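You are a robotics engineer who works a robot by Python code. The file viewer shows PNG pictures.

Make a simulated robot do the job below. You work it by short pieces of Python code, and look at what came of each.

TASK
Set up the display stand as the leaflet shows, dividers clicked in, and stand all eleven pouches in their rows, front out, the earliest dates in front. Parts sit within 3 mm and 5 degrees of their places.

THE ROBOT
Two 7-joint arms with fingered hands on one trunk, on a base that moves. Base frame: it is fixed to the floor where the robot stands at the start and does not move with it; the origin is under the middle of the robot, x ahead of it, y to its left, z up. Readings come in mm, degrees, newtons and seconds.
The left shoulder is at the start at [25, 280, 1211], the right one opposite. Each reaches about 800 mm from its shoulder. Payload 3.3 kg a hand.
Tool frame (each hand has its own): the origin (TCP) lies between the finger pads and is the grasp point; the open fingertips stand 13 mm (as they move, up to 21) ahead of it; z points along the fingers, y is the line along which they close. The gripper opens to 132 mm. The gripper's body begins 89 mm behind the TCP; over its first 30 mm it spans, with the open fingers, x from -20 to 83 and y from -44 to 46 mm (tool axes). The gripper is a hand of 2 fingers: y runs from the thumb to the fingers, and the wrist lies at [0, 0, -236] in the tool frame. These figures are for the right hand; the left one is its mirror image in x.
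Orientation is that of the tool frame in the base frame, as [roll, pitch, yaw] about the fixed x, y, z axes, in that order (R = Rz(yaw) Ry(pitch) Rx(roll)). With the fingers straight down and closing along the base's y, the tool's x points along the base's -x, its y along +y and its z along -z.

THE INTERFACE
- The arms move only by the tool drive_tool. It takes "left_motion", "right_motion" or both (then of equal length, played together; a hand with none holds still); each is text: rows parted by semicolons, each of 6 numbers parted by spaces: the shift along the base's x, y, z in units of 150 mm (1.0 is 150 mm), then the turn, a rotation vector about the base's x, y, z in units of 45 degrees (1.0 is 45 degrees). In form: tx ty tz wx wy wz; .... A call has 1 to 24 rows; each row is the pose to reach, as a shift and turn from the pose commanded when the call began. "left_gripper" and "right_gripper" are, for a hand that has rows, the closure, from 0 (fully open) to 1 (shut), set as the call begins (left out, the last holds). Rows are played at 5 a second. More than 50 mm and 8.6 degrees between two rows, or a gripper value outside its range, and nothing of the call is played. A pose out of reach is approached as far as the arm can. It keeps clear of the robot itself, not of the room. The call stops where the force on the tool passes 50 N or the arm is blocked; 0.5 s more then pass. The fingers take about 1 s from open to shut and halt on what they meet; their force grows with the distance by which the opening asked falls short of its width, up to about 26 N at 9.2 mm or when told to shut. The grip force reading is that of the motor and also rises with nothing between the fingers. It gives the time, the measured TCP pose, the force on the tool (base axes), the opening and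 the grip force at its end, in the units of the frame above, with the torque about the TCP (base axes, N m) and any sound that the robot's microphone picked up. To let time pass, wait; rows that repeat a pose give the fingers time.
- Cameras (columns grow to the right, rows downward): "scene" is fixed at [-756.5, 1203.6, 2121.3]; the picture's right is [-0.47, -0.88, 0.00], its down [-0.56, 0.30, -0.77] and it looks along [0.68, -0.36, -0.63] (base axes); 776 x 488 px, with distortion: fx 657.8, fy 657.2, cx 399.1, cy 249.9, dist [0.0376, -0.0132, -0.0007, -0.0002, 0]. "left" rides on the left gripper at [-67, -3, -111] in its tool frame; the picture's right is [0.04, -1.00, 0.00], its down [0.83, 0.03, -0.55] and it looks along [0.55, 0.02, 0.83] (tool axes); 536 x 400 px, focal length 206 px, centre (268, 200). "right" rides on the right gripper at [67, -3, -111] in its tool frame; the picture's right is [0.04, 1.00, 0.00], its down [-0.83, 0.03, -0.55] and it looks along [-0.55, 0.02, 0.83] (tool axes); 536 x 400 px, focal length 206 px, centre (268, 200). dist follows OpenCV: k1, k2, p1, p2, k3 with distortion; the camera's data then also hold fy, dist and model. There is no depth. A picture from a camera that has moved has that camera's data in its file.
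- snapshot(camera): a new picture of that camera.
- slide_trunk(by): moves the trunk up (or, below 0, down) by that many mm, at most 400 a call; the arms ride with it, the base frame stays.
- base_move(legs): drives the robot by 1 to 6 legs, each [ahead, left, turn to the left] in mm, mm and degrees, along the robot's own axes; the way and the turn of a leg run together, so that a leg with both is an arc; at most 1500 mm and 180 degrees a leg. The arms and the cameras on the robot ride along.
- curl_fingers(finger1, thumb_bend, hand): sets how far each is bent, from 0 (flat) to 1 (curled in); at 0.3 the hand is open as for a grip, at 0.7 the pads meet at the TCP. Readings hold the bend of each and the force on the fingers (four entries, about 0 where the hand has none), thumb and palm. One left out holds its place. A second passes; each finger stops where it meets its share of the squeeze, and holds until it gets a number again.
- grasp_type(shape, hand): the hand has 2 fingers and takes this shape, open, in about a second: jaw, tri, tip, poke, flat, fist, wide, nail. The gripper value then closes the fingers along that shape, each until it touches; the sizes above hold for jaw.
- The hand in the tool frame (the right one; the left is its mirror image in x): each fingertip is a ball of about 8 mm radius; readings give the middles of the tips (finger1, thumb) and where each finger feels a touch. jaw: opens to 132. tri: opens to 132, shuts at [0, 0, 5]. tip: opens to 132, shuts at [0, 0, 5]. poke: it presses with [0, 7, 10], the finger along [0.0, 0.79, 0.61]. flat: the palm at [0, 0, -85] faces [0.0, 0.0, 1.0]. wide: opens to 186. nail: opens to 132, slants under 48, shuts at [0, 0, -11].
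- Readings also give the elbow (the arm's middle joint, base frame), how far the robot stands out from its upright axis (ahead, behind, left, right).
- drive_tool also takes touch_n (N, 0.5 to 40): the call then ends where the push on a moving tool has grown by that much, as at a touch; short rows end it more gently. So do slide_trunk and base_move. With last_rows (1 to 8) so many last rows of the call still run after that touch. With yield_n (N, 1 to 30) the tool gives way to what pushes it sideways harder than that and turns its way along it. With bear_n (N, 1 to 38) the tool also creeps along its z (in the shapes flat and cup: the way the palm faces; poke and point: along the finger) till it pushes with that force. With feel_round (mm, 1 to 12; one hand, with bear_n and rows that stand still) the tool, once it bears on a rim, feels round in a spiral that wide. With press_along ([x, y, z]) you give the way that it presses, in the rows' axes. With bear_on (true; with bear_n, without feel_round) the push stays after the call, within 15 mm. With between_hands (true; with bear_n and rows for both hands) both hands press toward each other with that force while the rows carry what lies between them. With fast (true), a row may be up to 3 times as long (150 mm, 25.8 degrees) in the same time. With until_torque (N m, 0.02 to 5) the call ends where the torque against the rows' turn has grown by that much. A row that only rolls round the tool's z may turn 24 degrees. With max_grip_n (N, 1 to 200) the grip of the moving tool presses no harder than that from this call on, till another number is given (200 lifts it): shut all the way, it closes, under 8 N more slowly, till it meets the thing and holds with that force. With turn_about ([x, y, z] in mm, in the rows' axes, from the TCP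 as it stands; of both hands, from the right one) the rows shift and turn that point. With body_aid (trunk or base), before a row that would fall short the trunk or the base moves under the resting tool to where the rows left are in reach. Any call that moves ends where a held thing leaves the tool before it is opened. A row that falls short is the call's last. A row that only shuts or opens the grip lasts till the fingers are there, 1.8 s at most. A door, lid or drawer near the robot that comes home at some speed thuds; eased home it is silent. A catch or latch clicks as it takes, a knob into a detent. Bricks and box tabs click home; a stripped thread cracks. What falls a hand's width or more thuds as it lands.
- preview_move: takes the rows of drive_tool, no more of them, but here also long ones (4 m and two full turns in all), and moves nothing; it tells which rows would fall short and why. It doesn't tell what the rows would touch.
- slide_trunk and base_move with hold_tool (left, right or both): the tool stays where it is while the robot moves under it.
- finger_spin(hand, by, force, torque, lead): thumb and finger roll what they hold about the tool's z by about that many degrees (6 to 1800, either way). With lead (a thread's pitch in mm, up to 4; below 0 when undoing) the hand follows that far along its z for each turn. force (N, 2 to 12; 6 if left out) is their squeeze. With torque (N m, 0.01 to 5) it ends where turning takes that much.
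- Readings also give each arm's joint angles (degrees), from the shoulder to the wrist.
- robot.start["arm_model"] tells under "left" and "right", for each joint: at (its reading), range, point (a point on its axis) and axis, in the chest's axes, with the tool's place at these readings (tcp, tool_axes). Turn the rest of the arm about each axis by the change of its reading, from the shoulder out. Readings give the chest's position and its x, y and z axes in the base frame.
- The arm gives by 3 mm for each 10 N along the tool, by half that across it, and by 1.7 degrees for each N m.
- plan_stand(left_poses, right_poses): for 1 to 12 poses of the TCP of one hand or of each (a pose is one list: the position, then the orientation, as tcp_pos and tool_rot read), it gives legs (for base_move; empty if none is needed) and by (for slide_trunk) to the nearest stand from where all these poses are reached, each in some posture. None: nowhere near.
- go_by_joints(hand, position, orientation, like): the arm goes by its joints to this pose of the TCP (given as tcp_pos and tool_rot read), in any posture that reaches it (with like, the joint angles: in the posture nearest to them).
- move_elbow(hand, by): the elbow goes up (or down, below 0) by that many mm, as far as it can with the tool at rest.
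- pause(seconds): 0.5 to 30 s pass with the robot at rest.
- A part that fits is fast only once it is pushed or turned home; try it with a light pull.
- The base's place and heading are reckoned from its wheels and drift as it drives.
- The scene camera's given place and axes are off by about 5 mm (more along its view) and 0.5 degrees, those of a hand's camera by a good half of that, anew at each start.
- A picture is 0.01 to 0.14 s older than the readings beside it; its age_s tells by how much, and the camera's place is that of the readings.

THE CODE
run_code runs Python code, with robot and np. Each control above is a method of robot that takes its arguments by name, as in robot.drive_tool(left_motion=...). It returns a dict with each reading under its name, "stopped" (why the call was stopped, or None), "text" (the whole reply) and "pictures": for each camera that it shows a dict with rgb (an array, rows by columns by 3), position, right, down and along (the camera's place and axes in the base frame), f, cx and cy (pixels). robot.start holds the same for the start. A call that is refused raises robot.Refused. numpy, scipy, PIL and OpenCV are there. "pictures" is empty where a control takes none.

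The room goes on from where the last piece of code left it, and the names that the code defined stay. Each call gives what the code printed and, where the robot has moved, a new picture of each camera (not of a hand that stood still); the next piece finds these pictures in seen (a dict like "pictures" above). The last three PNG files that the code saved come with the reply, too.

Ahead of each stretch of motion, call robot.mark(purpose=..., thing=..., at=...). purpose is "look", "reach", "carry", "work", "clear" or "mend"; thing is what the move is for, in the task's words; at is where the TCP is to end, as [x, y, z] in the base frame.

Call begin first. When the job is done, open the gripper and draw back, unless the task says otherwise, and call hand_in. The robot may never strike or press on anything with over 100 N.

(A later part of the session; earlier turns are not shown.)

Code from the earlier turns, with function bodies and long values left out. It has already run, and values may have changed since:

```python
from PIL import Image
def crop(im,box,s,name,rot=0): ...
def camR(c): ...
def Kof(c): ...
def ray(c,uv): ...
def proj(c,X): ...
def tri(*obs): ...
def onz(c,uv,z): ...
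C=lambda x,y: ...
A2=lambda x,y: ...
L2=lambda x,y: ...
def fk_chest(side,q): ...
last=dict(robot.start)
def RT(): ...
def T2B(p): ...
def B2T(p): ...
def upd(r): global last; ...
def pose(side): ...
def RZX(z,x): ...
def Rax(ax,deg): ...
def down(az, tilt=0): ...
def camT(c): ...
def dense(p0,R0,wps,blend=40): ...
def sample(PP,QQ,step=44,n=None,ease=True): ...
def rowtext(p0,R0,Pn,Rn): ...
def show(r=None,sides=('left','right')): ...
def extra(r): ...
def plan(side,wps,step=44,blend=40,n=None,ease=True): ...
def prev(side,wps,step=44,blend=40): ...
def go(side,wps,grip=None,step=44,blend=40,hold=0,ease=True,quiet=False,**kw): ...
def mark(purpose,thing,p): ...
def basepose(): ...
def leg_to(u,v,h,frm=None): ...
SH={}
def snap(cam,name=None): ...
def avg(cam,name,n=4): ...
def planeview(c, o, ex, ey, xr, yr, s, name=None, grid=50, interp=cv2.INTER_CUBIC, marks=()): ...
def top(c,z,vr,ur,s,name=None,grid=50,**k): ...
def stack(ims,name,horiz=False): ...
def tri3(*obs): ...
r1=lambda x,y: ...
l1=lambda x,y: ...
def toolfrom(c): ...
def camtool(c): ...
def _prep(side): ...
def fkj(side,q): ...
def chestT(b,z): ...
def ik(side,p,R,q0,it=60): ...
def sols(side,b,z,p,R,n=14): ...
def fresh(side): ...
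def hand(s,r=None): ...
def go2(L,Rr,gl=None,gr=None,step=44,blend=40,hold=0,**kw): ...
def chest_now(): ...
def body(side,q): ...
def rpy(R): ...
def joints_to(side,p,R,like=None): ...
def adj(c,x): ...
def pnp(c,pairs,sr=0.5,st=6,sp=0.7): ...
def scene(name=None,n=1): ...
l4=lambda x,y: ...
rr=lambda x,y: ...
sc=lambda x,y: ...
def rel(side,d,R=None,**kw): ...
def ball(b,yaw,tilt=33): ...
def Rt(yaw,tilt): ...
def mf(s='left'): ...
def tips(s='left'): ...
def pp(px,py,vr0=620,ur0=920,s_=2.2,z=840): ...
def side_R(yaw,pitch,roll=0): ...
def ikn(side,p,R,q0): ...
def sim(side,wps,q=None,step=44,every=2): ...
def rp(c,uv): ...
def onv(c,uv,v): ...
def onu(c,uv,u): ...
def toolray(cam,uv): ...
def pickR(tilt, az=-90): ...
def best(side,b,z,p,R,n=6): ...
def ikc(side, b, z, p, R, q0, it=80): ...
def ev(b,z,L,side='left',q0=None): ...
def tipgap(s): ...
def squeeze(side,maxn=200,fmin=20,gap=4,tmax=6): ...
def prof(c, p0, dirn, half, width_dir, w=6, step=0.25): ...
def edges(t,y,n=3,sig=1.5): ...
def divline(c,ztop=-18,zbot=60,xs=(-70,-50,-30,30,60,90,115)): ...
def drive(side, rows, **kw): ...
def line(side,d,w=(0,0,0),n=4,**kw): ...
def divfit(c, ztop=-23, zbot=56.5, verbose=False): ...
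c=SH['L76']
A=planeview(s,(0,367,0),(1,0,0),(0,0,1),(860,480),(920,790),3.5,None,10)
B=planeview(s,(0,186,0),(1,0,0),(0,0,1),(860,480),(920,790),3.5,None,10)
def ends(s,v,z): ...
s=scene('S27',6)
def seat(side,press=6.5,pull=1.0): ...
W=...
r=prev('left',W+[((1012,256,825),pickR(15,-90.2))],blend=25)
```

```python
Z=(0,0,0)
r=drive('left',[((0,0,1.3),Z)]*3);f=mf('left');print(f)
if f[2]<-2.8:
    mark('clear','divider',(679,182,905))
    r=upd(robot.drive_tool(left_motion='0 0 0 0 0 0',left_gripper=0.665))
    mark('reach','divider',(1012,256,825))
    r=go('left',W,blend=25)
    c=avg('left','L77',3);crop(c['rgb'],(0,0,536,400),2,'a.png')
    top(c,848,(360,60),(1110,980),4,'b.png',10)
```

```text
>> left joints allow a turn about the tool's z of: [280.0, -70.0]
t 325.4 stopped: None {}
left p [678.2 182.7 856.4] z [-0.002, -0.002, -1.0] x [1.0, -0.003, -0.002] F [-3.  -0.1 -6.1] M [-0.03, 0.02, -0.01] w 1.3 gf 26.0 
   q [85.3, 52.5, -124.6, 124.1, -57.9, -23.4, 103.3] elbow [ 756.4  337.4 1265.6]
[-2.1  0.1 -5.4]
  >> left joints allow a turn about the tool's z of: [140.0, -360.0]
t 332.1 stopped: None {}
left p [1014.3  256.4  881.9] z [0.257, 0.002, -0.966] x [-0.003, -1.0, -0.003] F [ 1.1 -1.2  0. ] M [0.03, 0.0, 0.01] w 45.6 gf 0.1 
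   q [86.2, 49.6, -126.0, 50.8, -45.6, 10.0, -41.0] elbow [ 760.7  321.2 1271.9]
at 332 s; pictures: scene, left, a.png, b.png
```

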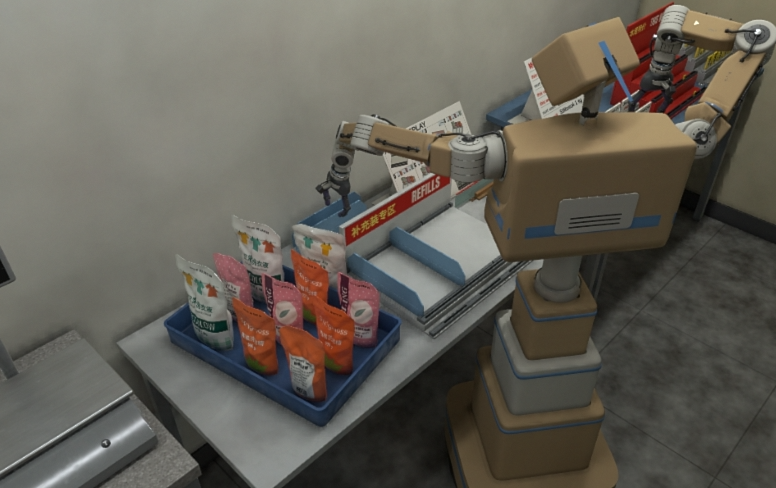

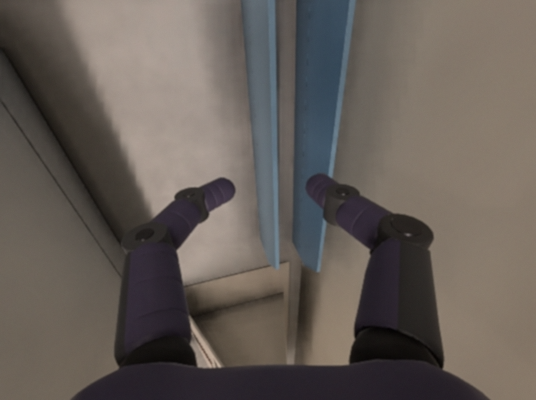

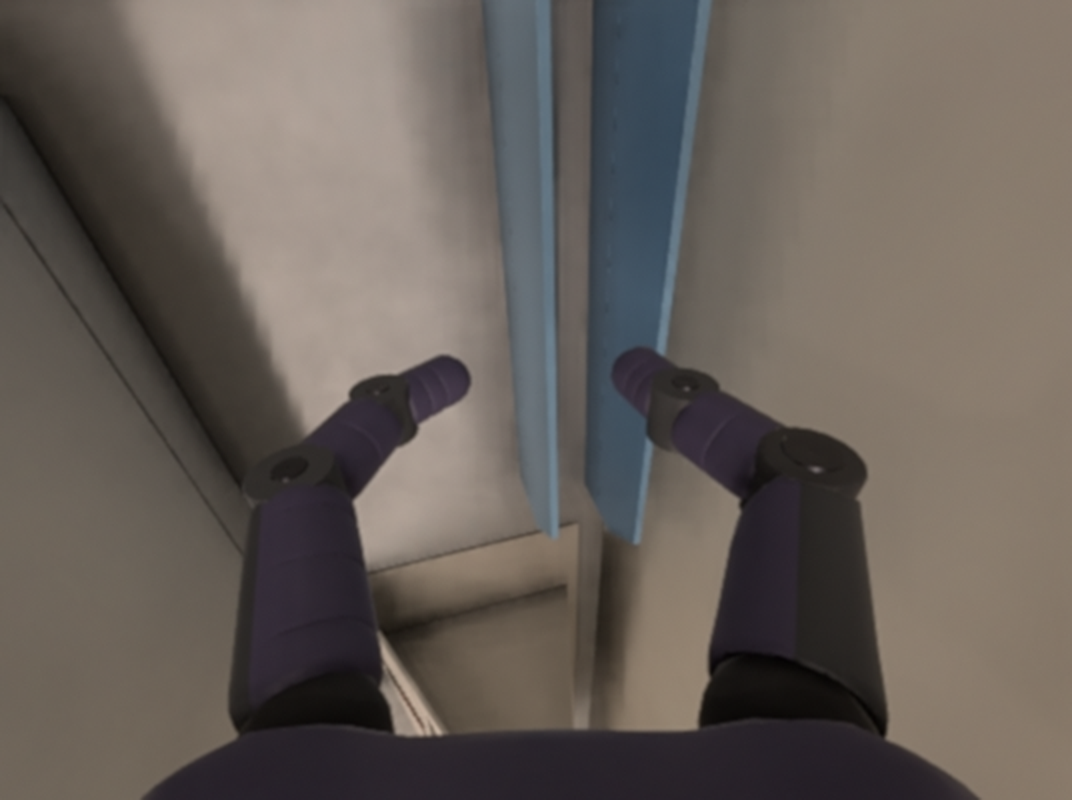

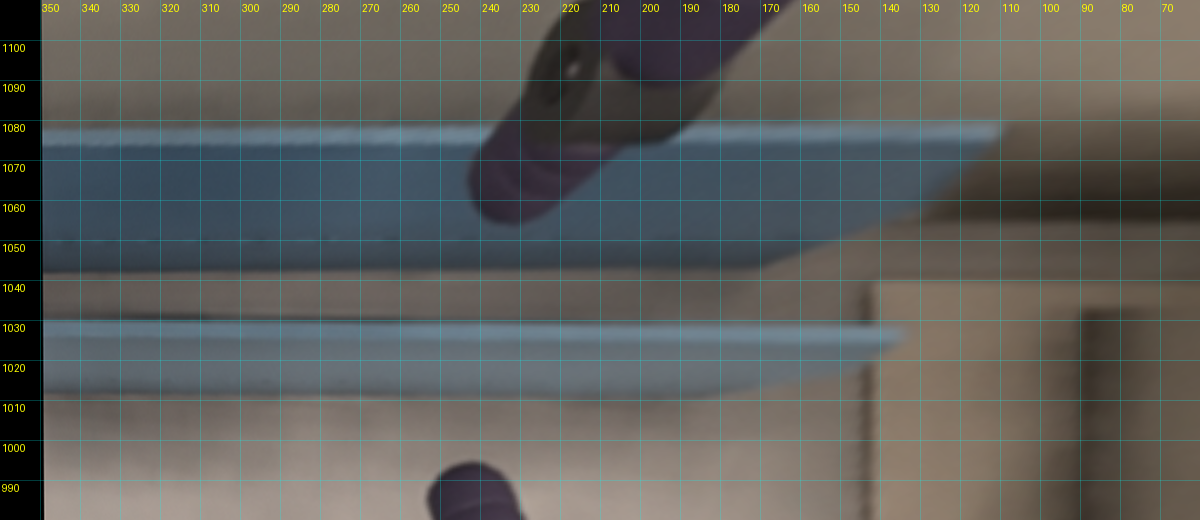

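```python
r=go('left',[((1012.5,259,825.5),pickR(15,-90.4))],step=25)
squeeze('left',gap=8)
c=avg('left','L78',2);crop(c['rgb'],(0,0,536,400),2,'a.png')
W=[((1008,259,900),pickR(15,-90.4)),((930,240,1048),pickR(10,-90)),((790,140,1048),pickR(4,-80)),((715,60,985),down(-50)),((675,40,945),down(-12)),((672,38,880),down(-0.5))]
r=prev('left',W,blend=30);sim('left',W,every=2)
```

```text
>> left joints allow a turn about the tool's z of: [140.0, -280.0]
t 333.1 stopped: None {}
left p [1011.7  259.6  822.3] z [0.257, -0.002, -0.966] x [0.0, -1.0, 0.002] F [ 0.3 -0.2 -0.2] M [-0.0, -0.01, -0.01] w 45.6 gf 0.0 
   q [74.2, 43.4, -125.3, 37.7, -37.5, 15.0, -40.4] elbow [ 751.4  297.2 1222.3]
  335.7 gap -2.0 gf 25.9 [0.68, 0.74] [-0.2  0.  -0.1]
[[-0.3, 14.0, 2.1], [0.2, 0.0, 1.3]] [array([998.9, 259.9, 816.8]), array([1012.3,  259.3,  821.2])]
22 rows: every row is in reach
left fingertips at the last pose, as now bent (base frame): [[630.0, 228.0, 880.0], [626.0, 242.0, 881.0]]
0 [1011.  259.  848.] [78, 45, -126, 41, -40, 14, -41] wr [ 949.  260. 1076.] el [ 755.  303. 1240.]
2 [993. 255. 929.] [95, 55, -125, 62, -54, 6, -41] wr [ 935.  255. 1158.] el [ 756.  347. 1303.]
4 [ 954.  246. 1003.] [109, 61, -122, 78, -70, 3, -36] wr [ 907.  246. 1234.] el [ 745.  376. 1342.]
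6 [ 897.  216. 1048.] [116, 61, -118, 93, -81, 4, -21] wr [ 862.  216. 1282.] el [ 739.  382. 1363.]
8 [ 829.  168. 1048.] [115, 57, -114, 107, -83, 6, 3] wr [ 805.  167. 1283.] el [ 745.  360. 1369.]
10 [ 771.  119. 1032.] [111, 49, -111, 115, -80, 7, 30] wr [ 758.  119. 1268.] el [ 754.  318. 1368.]
12 [ 735.   82. 1002.] [104, 41, -109, 114, -77, 5, 52] wr [ 731.   81. 1238.] el [ 759.  275. 1352.]
14 [709.  57. 979.] [100, 35, -108, 113, -75, 2, 71] wr [ 709.   57. 1215.] el [ 759.  244. 1336.]
16 [694.  49. 964.] [97, 33, -108, 114, -75, -1, 88] wr [ 694.   49. 1200.] el [ 758.  231. 1323.]
18 [679.  42. 947.] [93, 30, -107, 113, -74, -4, 104] wr [ 679.   42. 1183.] el [ 756.  218. 1309.]
20 [673.  38. 894.] [86, 28, -110, 107, -70, -10, 113] wr [ 673.   39. 1130.] el [ 752.  207. 1271.]
21 [672.  38. 880.] [83, 27, -110, 105, -69, -12, 114] wr [ 672.   38. 1116.] el [ 750.  206. 1261.]
at 336 s; pictures: scene, left, a.png
```

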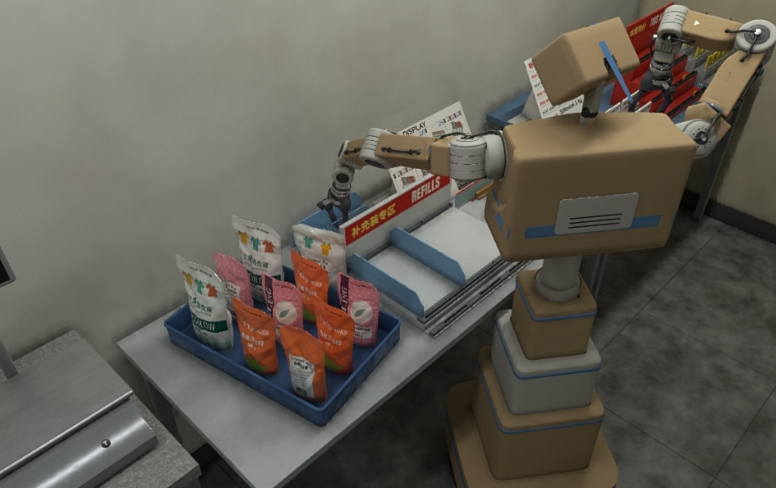

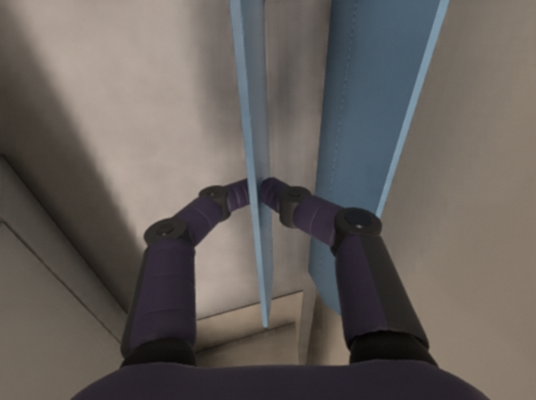

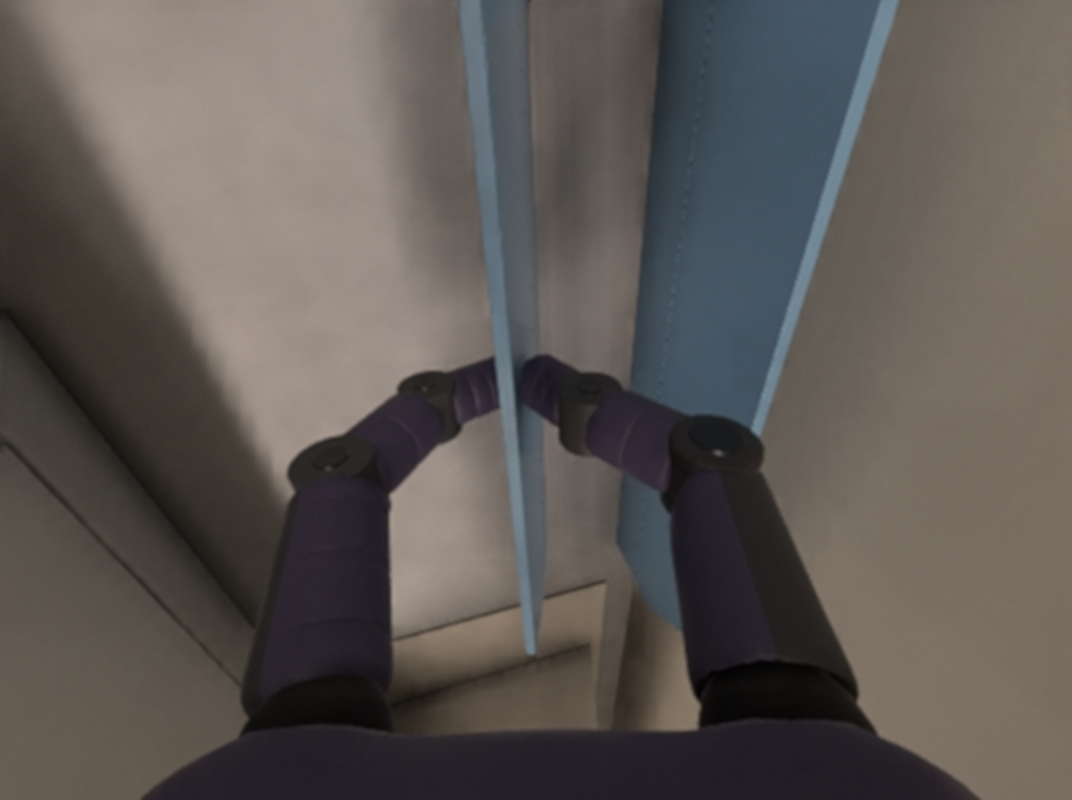

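```python
c=SH['L78'];p,R=c['tool'];o=R.T@(c['position']-p)
for x in (-62,-45,-28,30,60,90):
    t,oo=prof(c,p+R@np.array([x,5,-24]),R[:,1],13,R[:,0],4,0.125)
    print(x,[(a+5,b) for a,b in edges(t,oo[:,2]-oo[:,0],3,3)],[(a+5,b) for a,b in edges(t,oo.sum(1),4,3)])
print(o)
```

```text
-62 [(-2.88, 1.5), (3.88, 0.9), (7.88, -3.1)] [(-3.0, -4.6), (-1.88, 2.4), (4.38, 9.6), (7.62, -5.2)]
-45 [(-2.88, 1.4), (3.88, 1.2), (8.0, -3.2)] [(-3.25, -1.6), (-2.0, 2.4), (4.25, 6.9), (7.75, -5.5)]
-28 [(-2.88, 1.3), (4.12, 1.4), (7.88, -3.2)] [(-3.0, -4.6), (0.5, -1.6), (4.38, 8.8), (7.5, -2.1)]
30 [(-2.88, 1.3), (3.75, 0.7), (8.120000000000001, -2.4)] [(-2.88, -4.0), (-1.38, 1.1), (4.25, 10.8), (7.75, -6.0)]
60 [(-1.88, 1.4), (4.0, 0.8), (8.120000000000001, -2.2)] [(-2.12, -2.6), (4.25, 7.0), (7.62, -1.8), (14.0, 1.1)]
90 [(0.25, 1.6), (4.0, 1.0), (8.120000000000001, -2.5)] [(0.25, -4.1), (4.12, 7.7), (8.0, -4.0), (16.25, -0.5)]
[ -65.4   -3.9 -112.5]
at 336 s; pictures: none, as the robot has not moved
```

```python
Rd=Rax([1,0,0],-4.4)@down(-0.5)
W=[((1008,259,900),pickR(15,-90.4)),((930,240,1048),pickR(10,-90)),((790,140,1048),pickR(4,-80)),((715,65,985),down(-50)),((672,46,945),Rax([1,0,0],-3)@down(-12)),((668,44,878),Rd)]
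mark('carry','divider',(668,44,878))
r=go('left',W,blend=30)
c=avg('left','L79',4);s=scene('S28',6)
p,R=c['tool'];o=R.T@(c['position']-p)
for x in (-62,-45,-28,45,60,90):
    t,oo=prof(c,p+R@np.array([x,5,-24]),R[:,1],13,R[:,0],4,0.125)
    print(x,[(a+5,b) for a,b in edges(t,oo[:,2]-oo[:,0],3,3)],[(a+5,b) for a,b in edges(t,oo.sum(1),4,3)])
print(o,np.round(R,4).tolist())
crop(c['rgb'],(0,0,536,400),2.4,'a.png')
stack([top(c,804,(220,-140),(850,800),3.5,None,10),planeview(s,(0,39,0),(1,0,0),(0,0,1),(860,480),(920,790),3.5,None,10)],'b.png')
print(ends(s,39,855))
```

```text
>> left joints allow a turn about the tool's z of: [290.0, -60.0]
t 341.2 stopped: None {}
left p [665.2  41.6 879.1] z [0.001, -0.077, -0.997] x [1.0, -0.01, 0.002] F [ 0.1 -0.3 -0.3] M [-0.01, 0.03, 0.0] w 10.1 gf 25.6 
   q [86.8, 30.5, -115.9, 112.7, -61.1, -15.6, 116.2] elbow [ 757.5  224.8 1273.8]
-62 [(-1.12, 2.6), (5.0, 1.8), (9.0, -4.7)] [(-3.380000000000001, 3.2), (-1.25, -15.6), (5.5, 16.5), (9.120000000000001, 9.0)]
-45 [(-1.12, 2.4), (5.12, 2.1), (8.879999999999999, -5.0)] [(-5.75, 2.3), (-1.25, -12.5), (5.38, 11.7), (8.879999999999999, 7.1)]
-28 [(-1.0, 2.2), (5.12, 2.1), (9.0, -4.8)] [(-6.0, 2.8), (-1.12, -10.9), (5.38, 12.7), (9.120000000000001, 6.2)]
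45 [(-0.8799999999999999, 0.8), (5.38, 1.8), (9.5, -2.6)] [(-4.25, -1.2), (-1.12, 9.4), (5.62, 8.2), (9.5, -14.8)]
60 [(-0.1200000000000001, 1.0), (5.5, 1.7), (9.5, -2.9)] [(-2.5, -1.3), (0.3799999999999999, 3.8), (5.75, 6.8), (9.379999999999999, -8.3)]
90 [(1.75, 0.7), (5.75, 1.4), (9.379999999999999, -2.3)] [(-0.6200000000000001, -1.0), (2.12, 3.2), (5.75, 5.2), (9.5, -6.1)]
[ -66.5   -2.6 -112.1] [[0.9999, -0.0106, 0.0009], [-0.0105, -0.997, -0.0767], [0.0017, 0.0767, -0.9971]]
[[(512.5, 1.0), (526.5, 0.1)], [(820.5, -0.6), (849.5, 0.0)]]
at 341 s; pictures: scene, left, a.png, b.png
```

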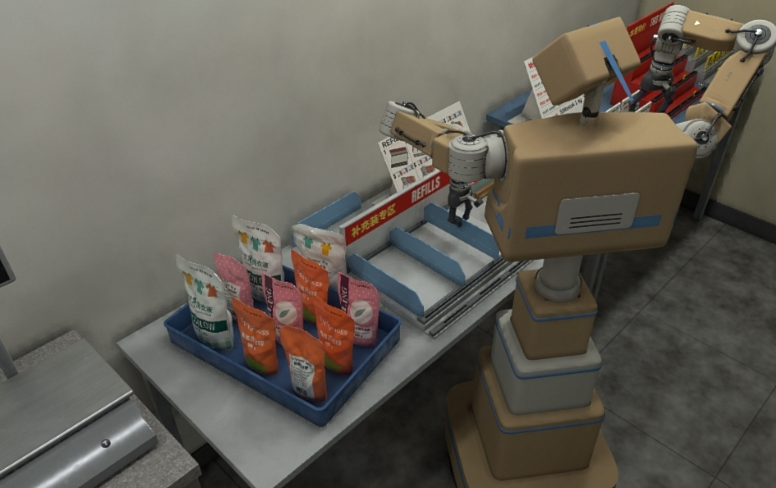

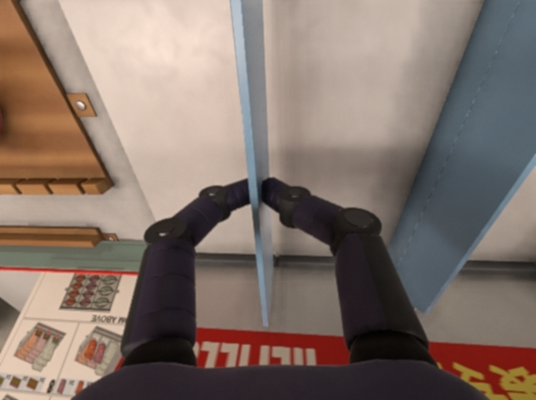

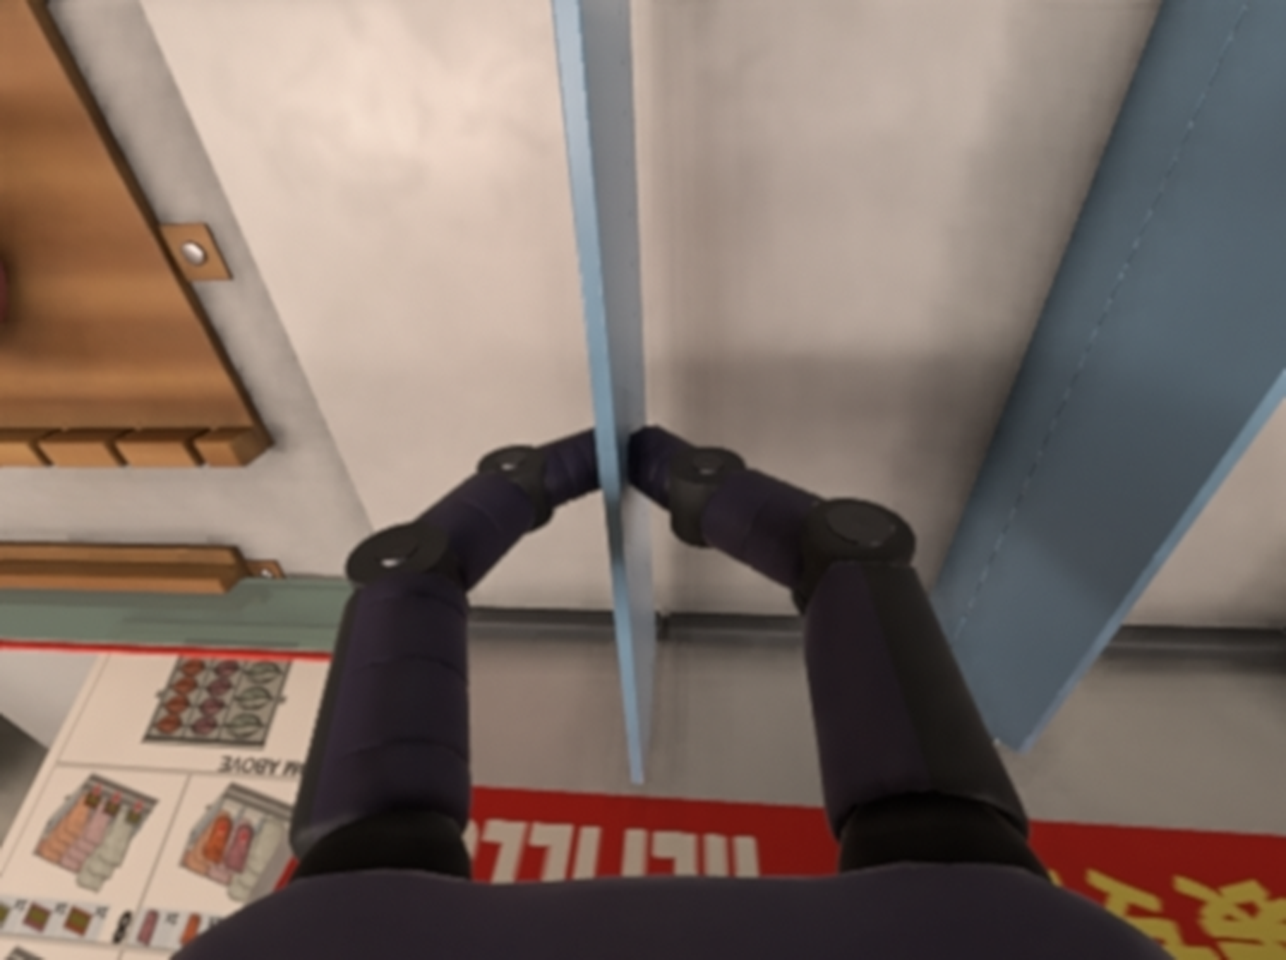

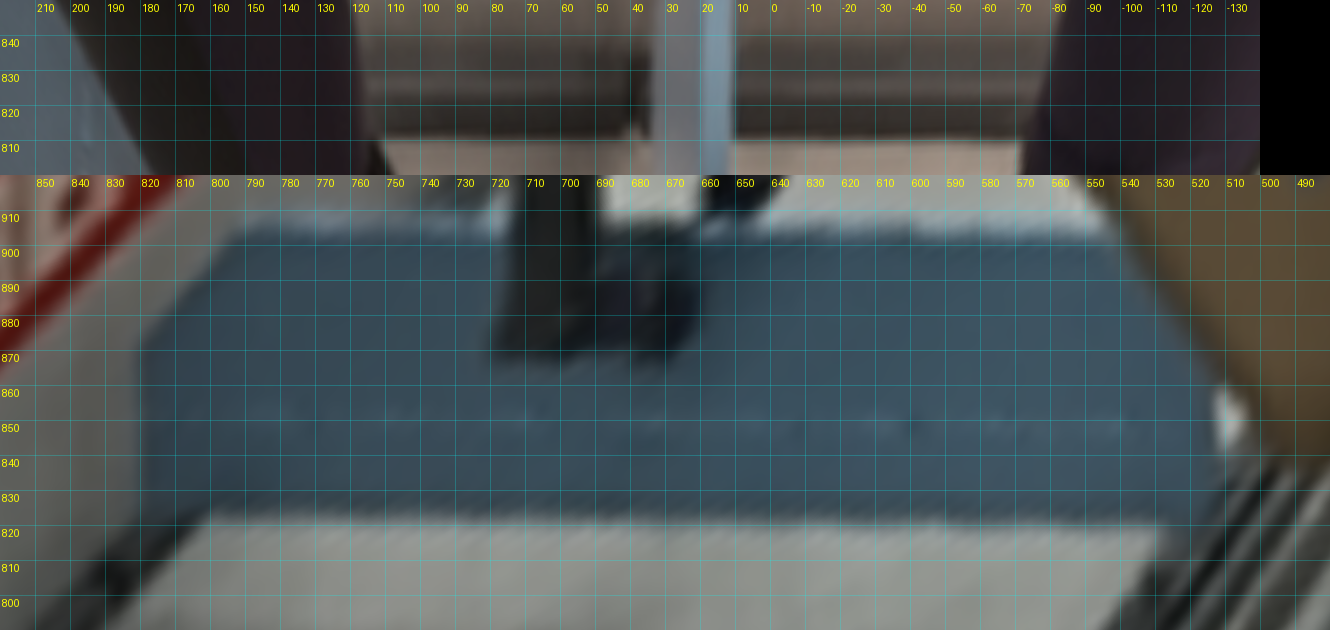

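```python
mark('work','divider',(676,46,850))
r=drive('left',[((3,2.4,-4),(0,0,0.12)),((6,4.8,-8),(0,0,0.25))]+[((6+1.2*(i+1),4.8-0.012*i,-8),(0,0,0.25)) for i in range(12)],touch_n=2)
if r['stopped']:
    r=drive('left',[((-1.8,0,-3-2*i),(0,0,0)) for i in range(12)],touch_n=5)
s=scene('S29',6)
planeview(s,(0,40,0),(1,0,0),(0,0,1),(860,480),(920,770),3.5,'a.png',10)
```

```text
>> left joints allow a turn about the tool's z of: [290.0, -60.0]
  >> stopped in row 10 (left hand): the force on the tool changed by as much as was asked; the commanded pose now lies on the row's line, as far along as the tool got
t 343.7 stopped: stopped in row 10 (left hand): the force on the tool changed by as much as was asked; the commanded pose now lies on the row's line, as far along as the tool got {}
left p [677.6  46.5 872.4] z [-0.0, -0.077, -0.997] x [1.0, -0.003, -0.0] F [-1.  -0.5 -1.2] M [-0.0, -0.01, 0.0] w 10.1 gf 25.8 
   q [85.9, 32.0, -116.3, 110.3, -59.9, -15.2, 112.8] elbow [ 757.7  231.4 1268.8]
  >> left joints allow a turn about the tool's z of: [290.0, -60.0]
  >> stopped in row 8 (left hand): the force on the tool changed by as much as was asked; the commanded pose now lies on the row's line, as far along as the tool got
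t 345.7 stopped: stopped in row 8 (left hand): the force on the tool changed by as much as was asked; the commanded pose now lies on the row's line, as far along as the tool got {}
left p [677.8  46.6 860.6] z [-0.0, -0.077, -0.997] x [1.0, -0.003, -0.0] F [1.8 0.  0.8] M [-0.02, 0.02, 0.01] w 10.1 gf 26.1 
   q [84.0, 31.6, -116.6, 108.6, -58.7, -16.2, 111.2] elbow [ 754.9  232.9 1259. ]
at 346 s; pictures: scene, left, a.png
```

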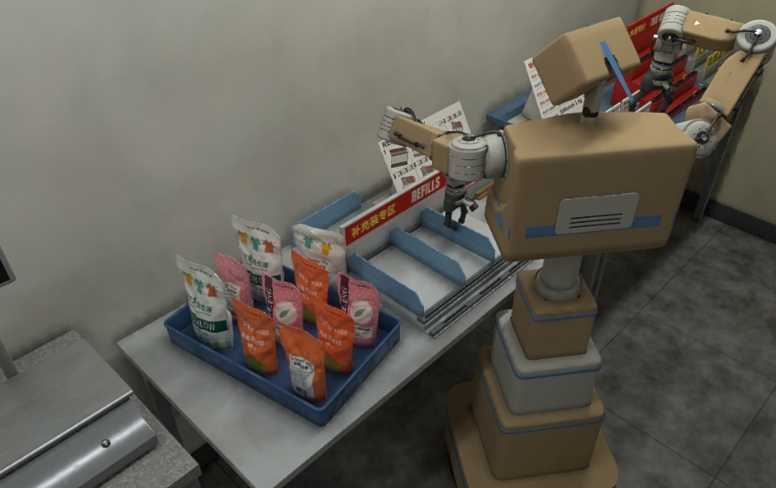

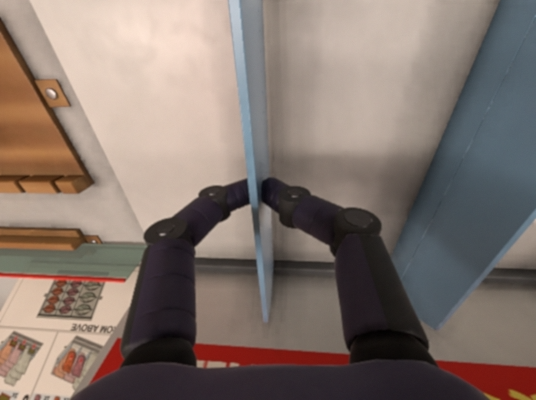

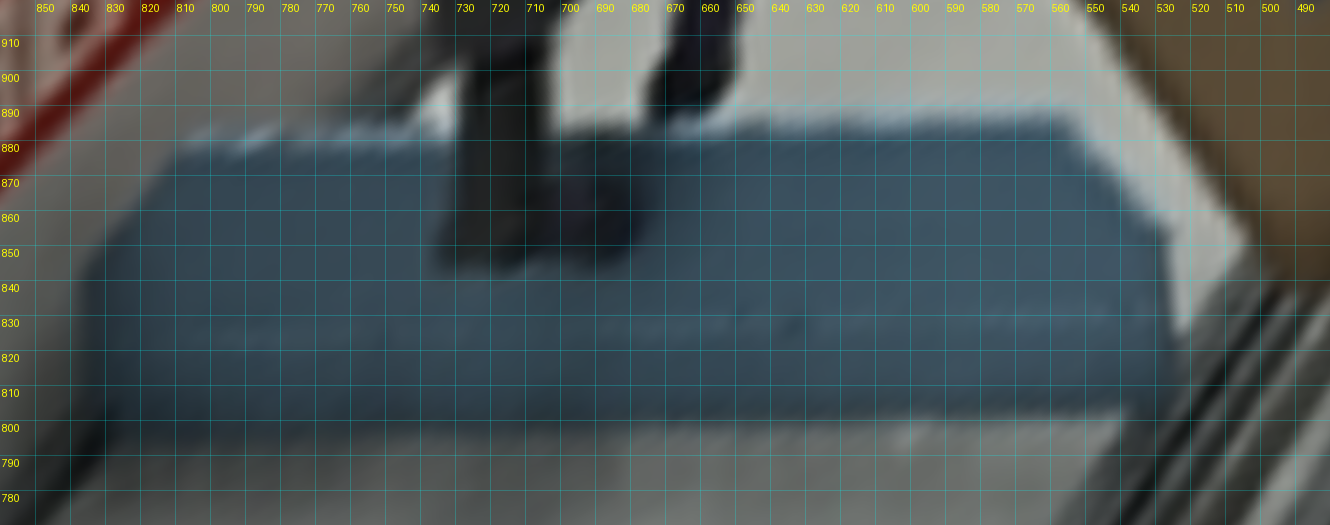

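```python
c=avg('left','L80',5);s=scene('S29',8)
def vline(c,us,v0,z,half,chan,n=2):
    out=[]
    for u_ in us:
        zz=z(u_) if callable(z) else z
        t,oo=prof(c,(u_,v0,zz),(0,1,0),half,(1,0,0),4,0.125);y=oo.sum(1) if chan=='l' else oo[:,2]-oo[:,0]
        e=[(round(v0+a,2),b) for a,b in edges(t,y,n,3)];print(u_,e);out.append(e)
    return out
print('held top');vline(c,(615,635,655,710,740,770,790),40,lambda u:883.5-(u-678)*0.033,7,'b',3)
print('deck right edge');vline(c,(600,640,680,720,760),-120,794,8,'l',1)
print('div2 bottom');vline(c,(600,640,680,720,760,790),182,794,8,'b',1)
stack([Image.fromarray(s['rgb']).crop(b).resize((500,500),Image.LANCZOS) for b in ((405,292,435,322),(447,262,477,292),(479,240,509,270))],'a.png',True)
```

```text
held top
615 [(38.75, 4.9), (42.88, -1.8), (46.12, -0.1)]
635 [(34.12, 0.1), (38.62, 5.0), (42.5, -2.2)]
655 [(38.38, 4.1), (42.38, -2.0), (46.0, -0.2)]
710 [(38.0, 2.8), (41.88, -1.5), (45.0, -0.2)]
740 [(37.5, 2.3), (41.75, -1.4), (46.5, -0.2)]
770 [(37.5, 2.0), (41.12, -1.1), (45.5, -0.6)]
790 [(37.38, 1.8), (41.5, -1.2), (46.88, 0.0)]
deck right edge
600 [(-116.25, 9.3)]
640 [(-116.62, 7.3)]
680 [(-117.12, 6.1)]
720 [(-117.5, 3.8)]
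760 [(-118.12, 4.3)]
div2 bottom
600 [(182.88, 1.7)]
640 [(182.62, 1.4)]
680 [(182.62, 1.2)]
720 [(182.12, 0.8)]
760 [(181.62, 0.8)]
790 [(181.5, 0.8)]
at 346 s; pictures: a.png
```

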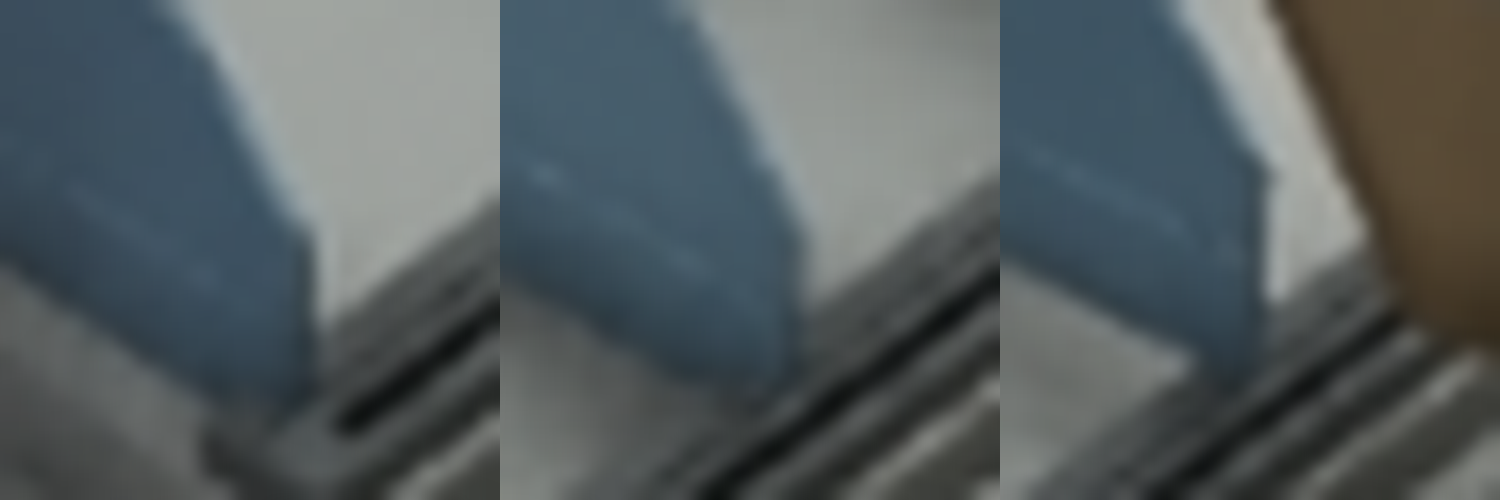

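```python
mark('mend','divider',(678,47,852))
w=(0,-1.9,-0.08)
rows=[((0,0.2,3.2),(0,-0.95,0)),((-0.2,0.4,6.4),w)]+[((-0.2,0.4,6.4-1.8*(i+1)),w) for i in range(12)]
r=drive('left',rows,touch_n=6)
s=scene('S30',6)
planeview(s,(0,40,0),(1,0,0),(0,0,1),(860,480),(920,770),3.5,'a.png',10)
```

```text
>> left joints allow a turn about the tool's z of: [290.0, -60.0]
  >> heard: snap
  >> stopped in row 12 (left hand): the force on the tool changed by as much as was asked; the commanded pose now lies on the row's line, as far along as the tool got
t 348.7 stopped: stopped in row 12 (left hand): the force on the tool changed by as much as was asked; the commanded pose now lies on the row's line, as far along as the tool got {'heard': 'snap'}
left p [676.7  46.  855.2] z [0.029, -0.073, -0.997] x [1.0, -0.003, 0.03] F [ 0.2  0.7 -0.9] M [0.03, 0.02, -0.02] w 10.0 gf 26.3 
   q [83.0, 30.6, -116.8, 108.7, -59.2, -18.9, 112.4] elbow [ 755.1  223.6 1256.2]
at 349 s; pictures: scene, left, a.png
```

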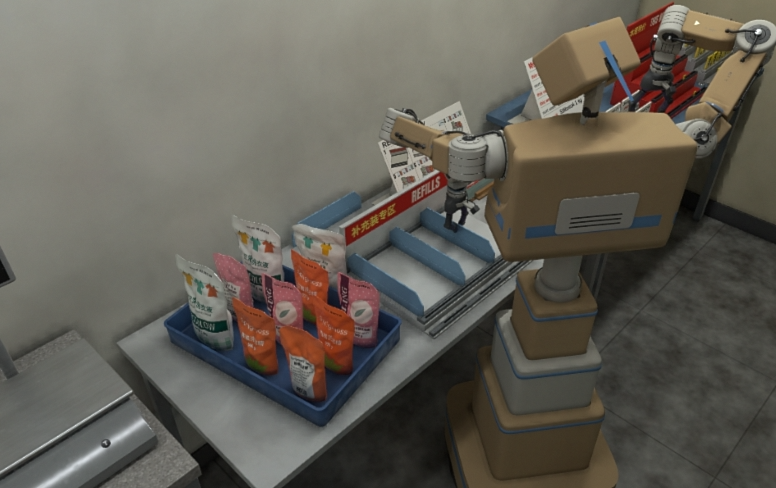

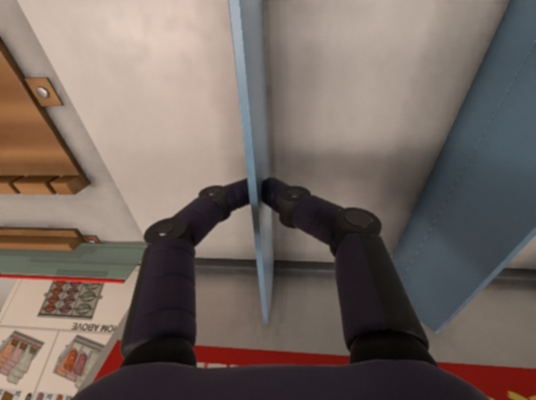

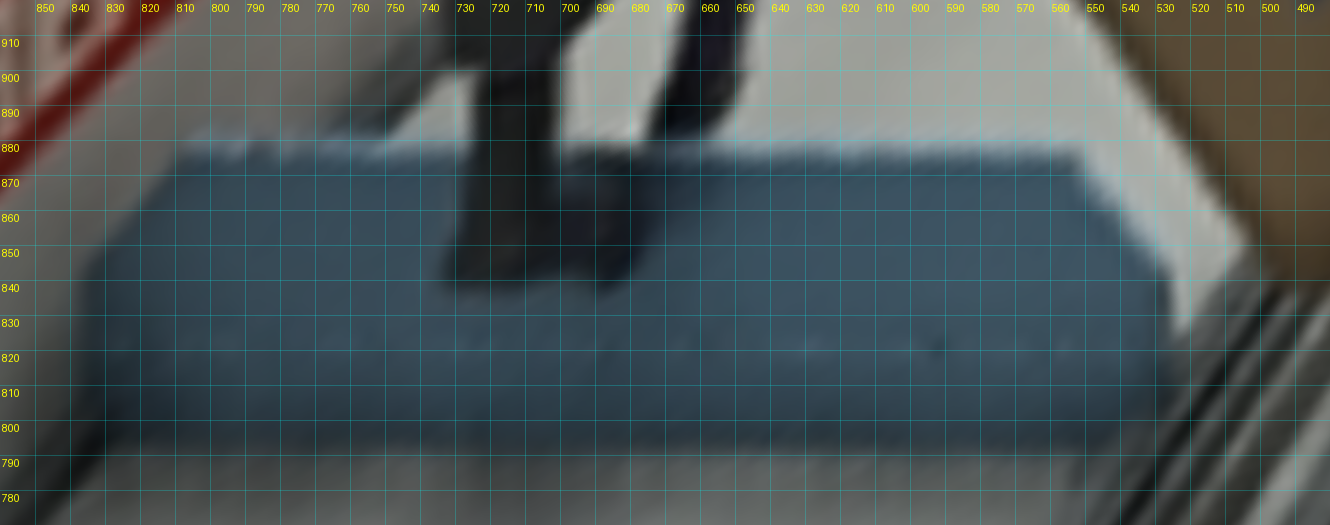

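```python
f=seat('left',6.0,1.8)
W=[((677,46,905),down(0)),((745,100,970),down(-35)),((830,190,1020),pickR(8,-75)),((980,234,1015),pickR(20,-89.7)),((1072,234,945),pickR(23,-89.65))]
r=prev('left',W+[((1075,234,886),pickR(23,-89.65))],blend=25);sim('left',W+[((1075,234,886),pickR(23,-89.65))],every=3)
if f[2]<-2.5 and 'every row is in reach' in r['text']:
    mark('clear','divider',(677,46,905))
    r=upd(robot.drive_tool(left_motion='0 0 0 0 0 0',left_gripper=0.77))
    mark('reach','divider',(1075,234,821))
    r=go('left',W,blend=25)
    r=upd(robot.slide_trunk(by=-65));extra(r);show(r,('left',))
    c=avg('left','L81',3);crop(c['rgb'],(0,0,536,400),2,'a.png')
    top(c,848,(360,60),(1130,1020),4,'b.png',10)
```

```text
>> left joints allow a turn about the tool's z of: [290.0, -60.0]
t 349.7 stopped: None {}
left p [675.2  46.7 854.3] z [0.031, -0.08, -0.996] x [1.0, -0.002, 0.031] F [ 1.   1.8 13.2] M [-0.09, 0.01, 0.02] w 10.4 gf 26.3 
   q [82.6, 30.9, -116.8, 108.6, -58.7, -19.4, 111.7] elbow [ 753.2  227.5 1255.1]
  >> left joints allow a turn about the tool's z of: [290.0, -60.0]
t 350.6 stopped: None {}
left p [676.2  47.  855.6] z [0.029, -0.075, -0.997] x [1.0, -0.005, 0.03] F [ 0.4 -2.3 -0.9] M [0.03, 0.01, 0.04] w 9.8 gf 25.9 
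   q [82.8, 30.9, -116.6, 109.0, -59.2, -19.2, 112.3] elbow [ 753.2  227.5 1255.1]
press [ 1.   1.8 13.2] pull [-0.3 -2.3 -1. ]
20 rows: every row is in reach
left fingertips at the last pose, as now bent (base frame): [[939.0, 551.0, 879.0], [951.0, 555.0, 885.0]]
0 [677.  47. 881.] [86, 30, -115, 109, -63, -14, 115] wr [ 673.   55. 1117.] el [ 754.  218. 1274.]
3 [716.  77. 943.] [98, 38, -115, 113, -68, -3, 91] wr [ 716.   77. 1179.] el [ 761.  257. 1324.]
6 [759. 115. 978.] [106, 46, -118, 113, -71, 2, 61] wr [ 754.  114. 1215.] el [ 759.  303. 1350.]
9 [ 804.  163. 1005.] [113, 55, -122, 113, -74, 1, 30] wr [ 781.  161. 1240.] el [ 748.  351. 1363.]
12 [ 891.  208. 1018.] [117, 61, -126, 101, -73, -3, -6] wr [ 838.  206. 1248.] el [ 739.  382. 1361.]
15 [1010.  234.  992.] [107, 56, -130, 72, -56, 0, -34] wr [ 926.  234. 1213.] el [ 752.  353. 1341.]
18 [1074.  234.  901.] [81, 37, -133, 26, -37, 21, -38] wr [ 982.  234. 1118.] el [ 756.  260. 1244.]
19 [1075.  234.  886.] [76, 33, -137, 18, -33, 27, -35] wr [ 982.  234. 1104.] el [ 749.  247. 1220.]
at 351 s; pictures: scene
```

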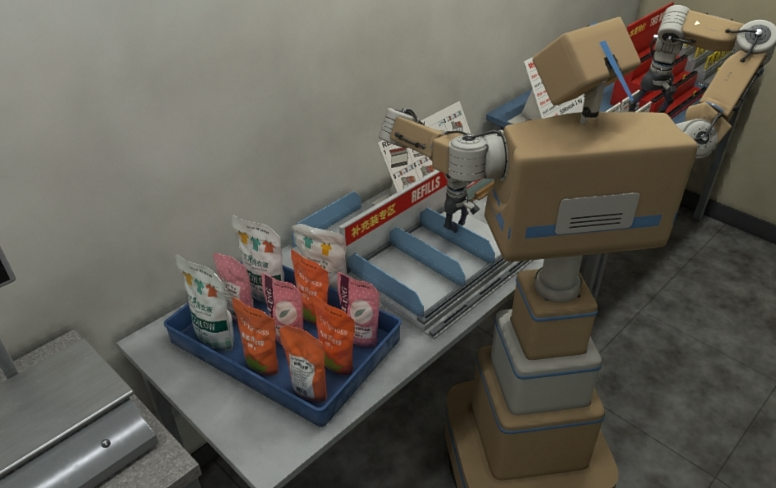

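```python
r=drive('left',[((0,0,1.4),Z)]*3);f=mf('left');print(f)
W[-1]=((1070,234,965),pickR(23,-89.65))
if f[2]<-2.8:
    mark('clear','divider',(677,46,905))
    r=upd(robot.drive_tool(left_motion='0 0 0 0 0 0',left_gripper=0.77))
    mark('reach','divider',(1075,234,821))
    r=go('left',W,blend=25)
    r=upd(robot.slide_trunk(by=-85));extra(r);show(r,('left',))
    c=avg('left','L81',3);crop(c['rgb'],(0,0,536,400),2,'a.png')
    top(c,848,(360,60),(1130,1020),4,'b.png',10)
```

```text
>> left joints allow a turn about the tool's z of: [290.0, -60.0]
t 351.3 stopped: None {}
left p [676.2  47.3 856. ] z [0.029, -0.075, -0.997] x [1.0, -0.005, 0.03] F [ 0.4 -3.9 -4.5] M [0.02, 0.0, -0.04] w 9.5 gf 25.8 
   q [82.9, 30.8, -116.6, 109.1, -59.4, -19.2, 112.5] elbow [ 755.6  225.9 1254.3]
[ 0.1 -3.6 -4.4]
  >> left joints allow a turn about the tool's z of: [140.0, -360.0]
t 358.3 stopped: None {}
left p [1071.   234.4  965.5] z [0.391, -0.006, -0.92] x [0.0, -1.0, 0.007] F [ 0.7 -0.4 -0.4] M [0.0, 0.0, -0.01] w 31.1 gf 0.1 
   q [94.6, 46.5, -124.6, 44.4, -50.7, 8.9, -45.4] elbow [ 761.7  304.8 1299.2]
t 359.9 stopped: None {}
left p [1071.4  235.9  880.3] z [0.388, -0.008, -0.922] x [0.0, -1.0, 0.009] F [1.2 0.5 1.1] M [0.02, -0.05, -0.04] w 31.1 gf 0.0 
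   q [87.3, 48.6, -100.8, 39.9, -59.2, -2.8, -58.6] elbow [ 765.8  307.8 1198.3]
at 360 s; pictures: scene, right, left, a.png, b.png
```

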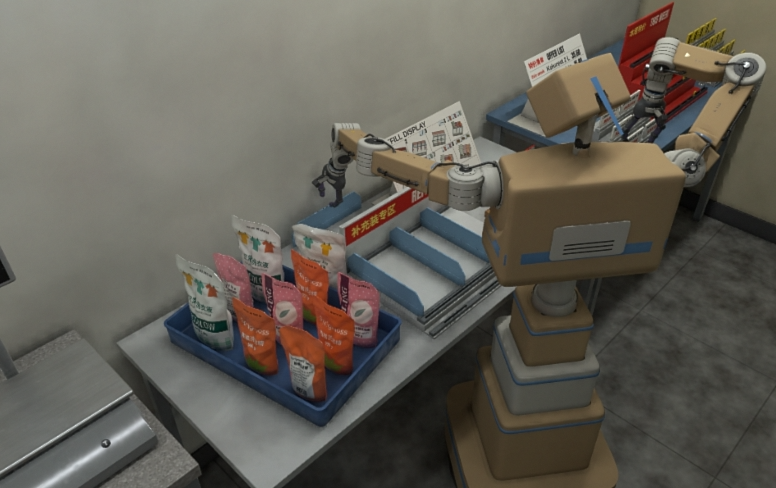

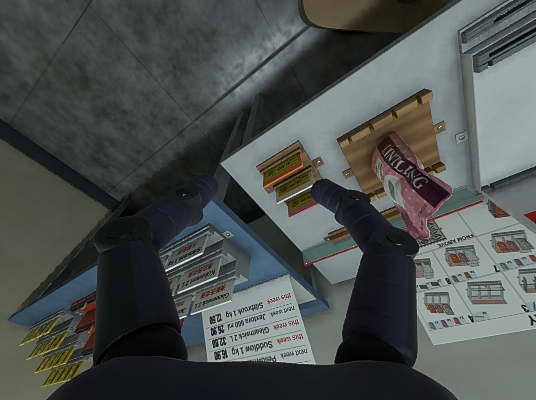

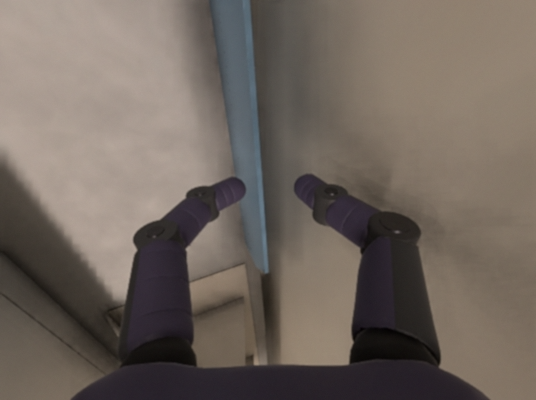

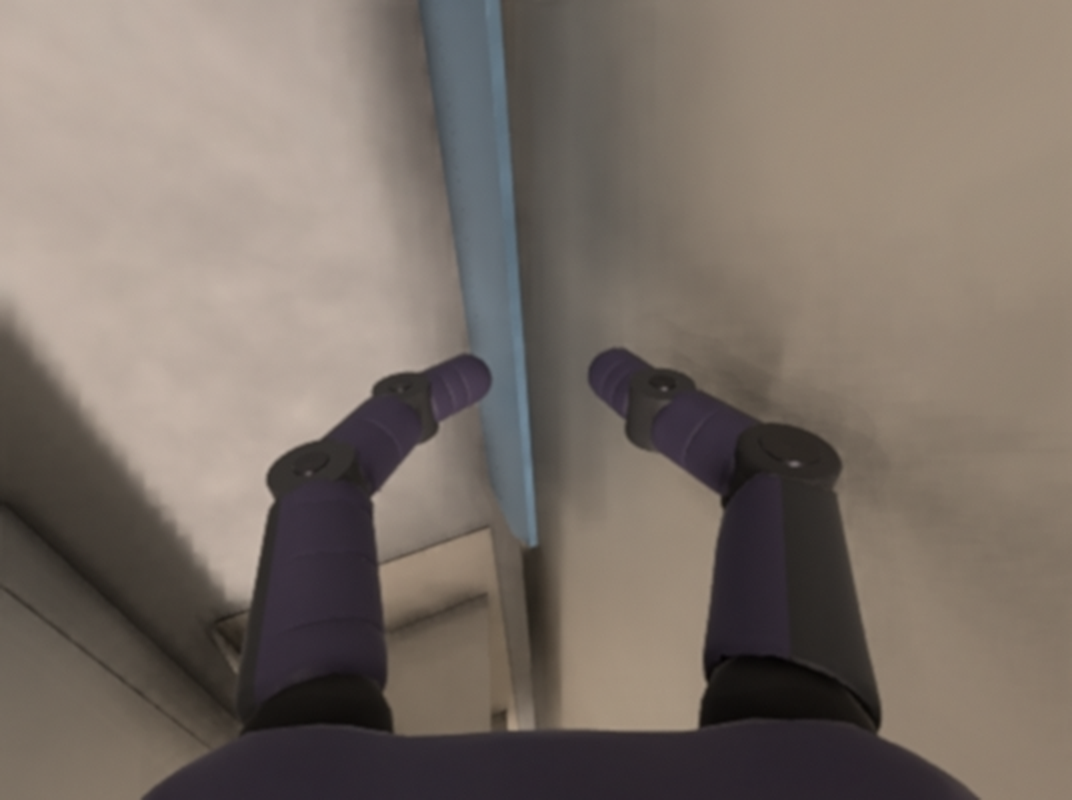

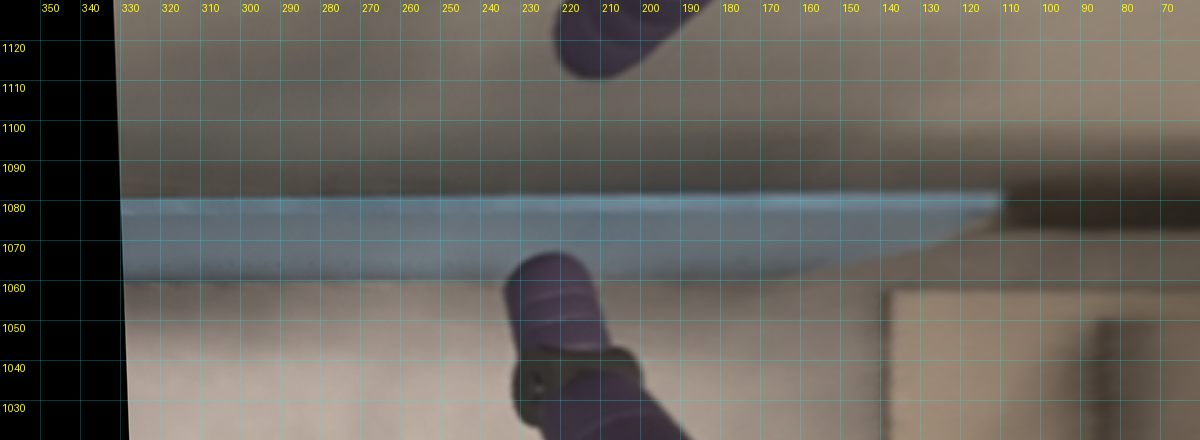

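```python
r=go('left',[((1071,234,822),pickR(23,-89.55))],step=25)
r=drive('left',[((-7,0,0),Z),((-13,0,0),Z),((-15,0,0),Z)]+[((-15,0,0),Z)]*5,left_gripper=1.0)
print(last['left_fingertips'],last['left_finger_force'])
c=avg('left','L82',2);crop(c['rgb'],(0,0,536,400),2,'a.png')
p,R=c['tool'];o=R.T@(c['position']-p)
for x in (-62,-45,-28,30,60,90):
    t,oo=prof(c,p+R@np.array([x,0,-23]),R[:,1],16,R[:,0],4,0.125)
    print(x,edges(t,oo[:,2]-oo[:,0],3,3),edges(t,oo.sum(1),4,3))
print(o)
```

```text
>> left joints allow a turn about the tool's z of: [140.0, -360.0]
t 361.7 stopped: None {}
left p [1070.3  234.4  823.1] z [0.391, 0.006, -0.921] x [0.01, -1.0, -0.002] F [ 0.3 -0.5 -0.2] M [-0.01, 0.01, 0.04] w 31.1 gf 0.1 
   q [78.7, 43.1, -101.6, 30.6, -51.3, 0.5, -58.9] elbow [ 761.1  289.2 1166.6]
  >> left joints allow a turn about the tool's z of: [140.0, -360.0]
t 363.8 stopped: None {}
left p [1053.9  234.   822.5] z [0.391, 0.005, -0.921] x [0.009, -1.0, -0.002] F [-0.2 -0.6 -0.3] M [0.02, 0.05, 0.04] w 8.1 gf 25.8 
   q [78.7, 49.3, -98.9, 44.4, -52.3, -6.4, -54.6] elbow [ 763.5  317.8 1165.8]
[[0.0, 11.5, 2.8], [-0.4, -3.0, 2.5]] 25.8
-62 [(-1.75, 1.6), (1.25, 1.8), (5.12, -3.0)] [(-10.0, 9.9), (-3.0, 2.4), (1.0, -3.9), (5.0, -9.9)]
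-45 [(-1.75, 1.4), (1.25, 1.6), (5.12, -2.5)] [(-9.88, 9.7), (1.25, -7.1), (5.0, -6.1), (10.0, 2.1)]
-28 [(-1.75, 1.2), (1.38, 1.7), (5.12, -2.5)] [(-9.5, 9.8), (-1.75, -2.9), (1.25, -5.1), (9.5, 2.2)]
30 [(-1.5, 1.1), (1.5, 1.2), (5.62, -2.2)] [(-8.62, 5.5), (-1.25, 2.1), (1.88, 6.4), (5.38, -10.3)]
60 [(-1.12, 1.0), (1.38, 1.5), (5.62, -2.4)] [(-8.12, 5.4), (-1.12, 2.9), (1.75, 6.9), (5.5, -8.0)]
90 [(-6.38, -0.2), (1.25, 1.7), (5.62, -2.8)] [(-7.88, 7.8), (-0.12, 3.9), (1.88, 5.3), (5.38, -2.8)]
[ -65.2   -3.1 -111.3]
at 364 s; pictures: scene, left, a.png
```

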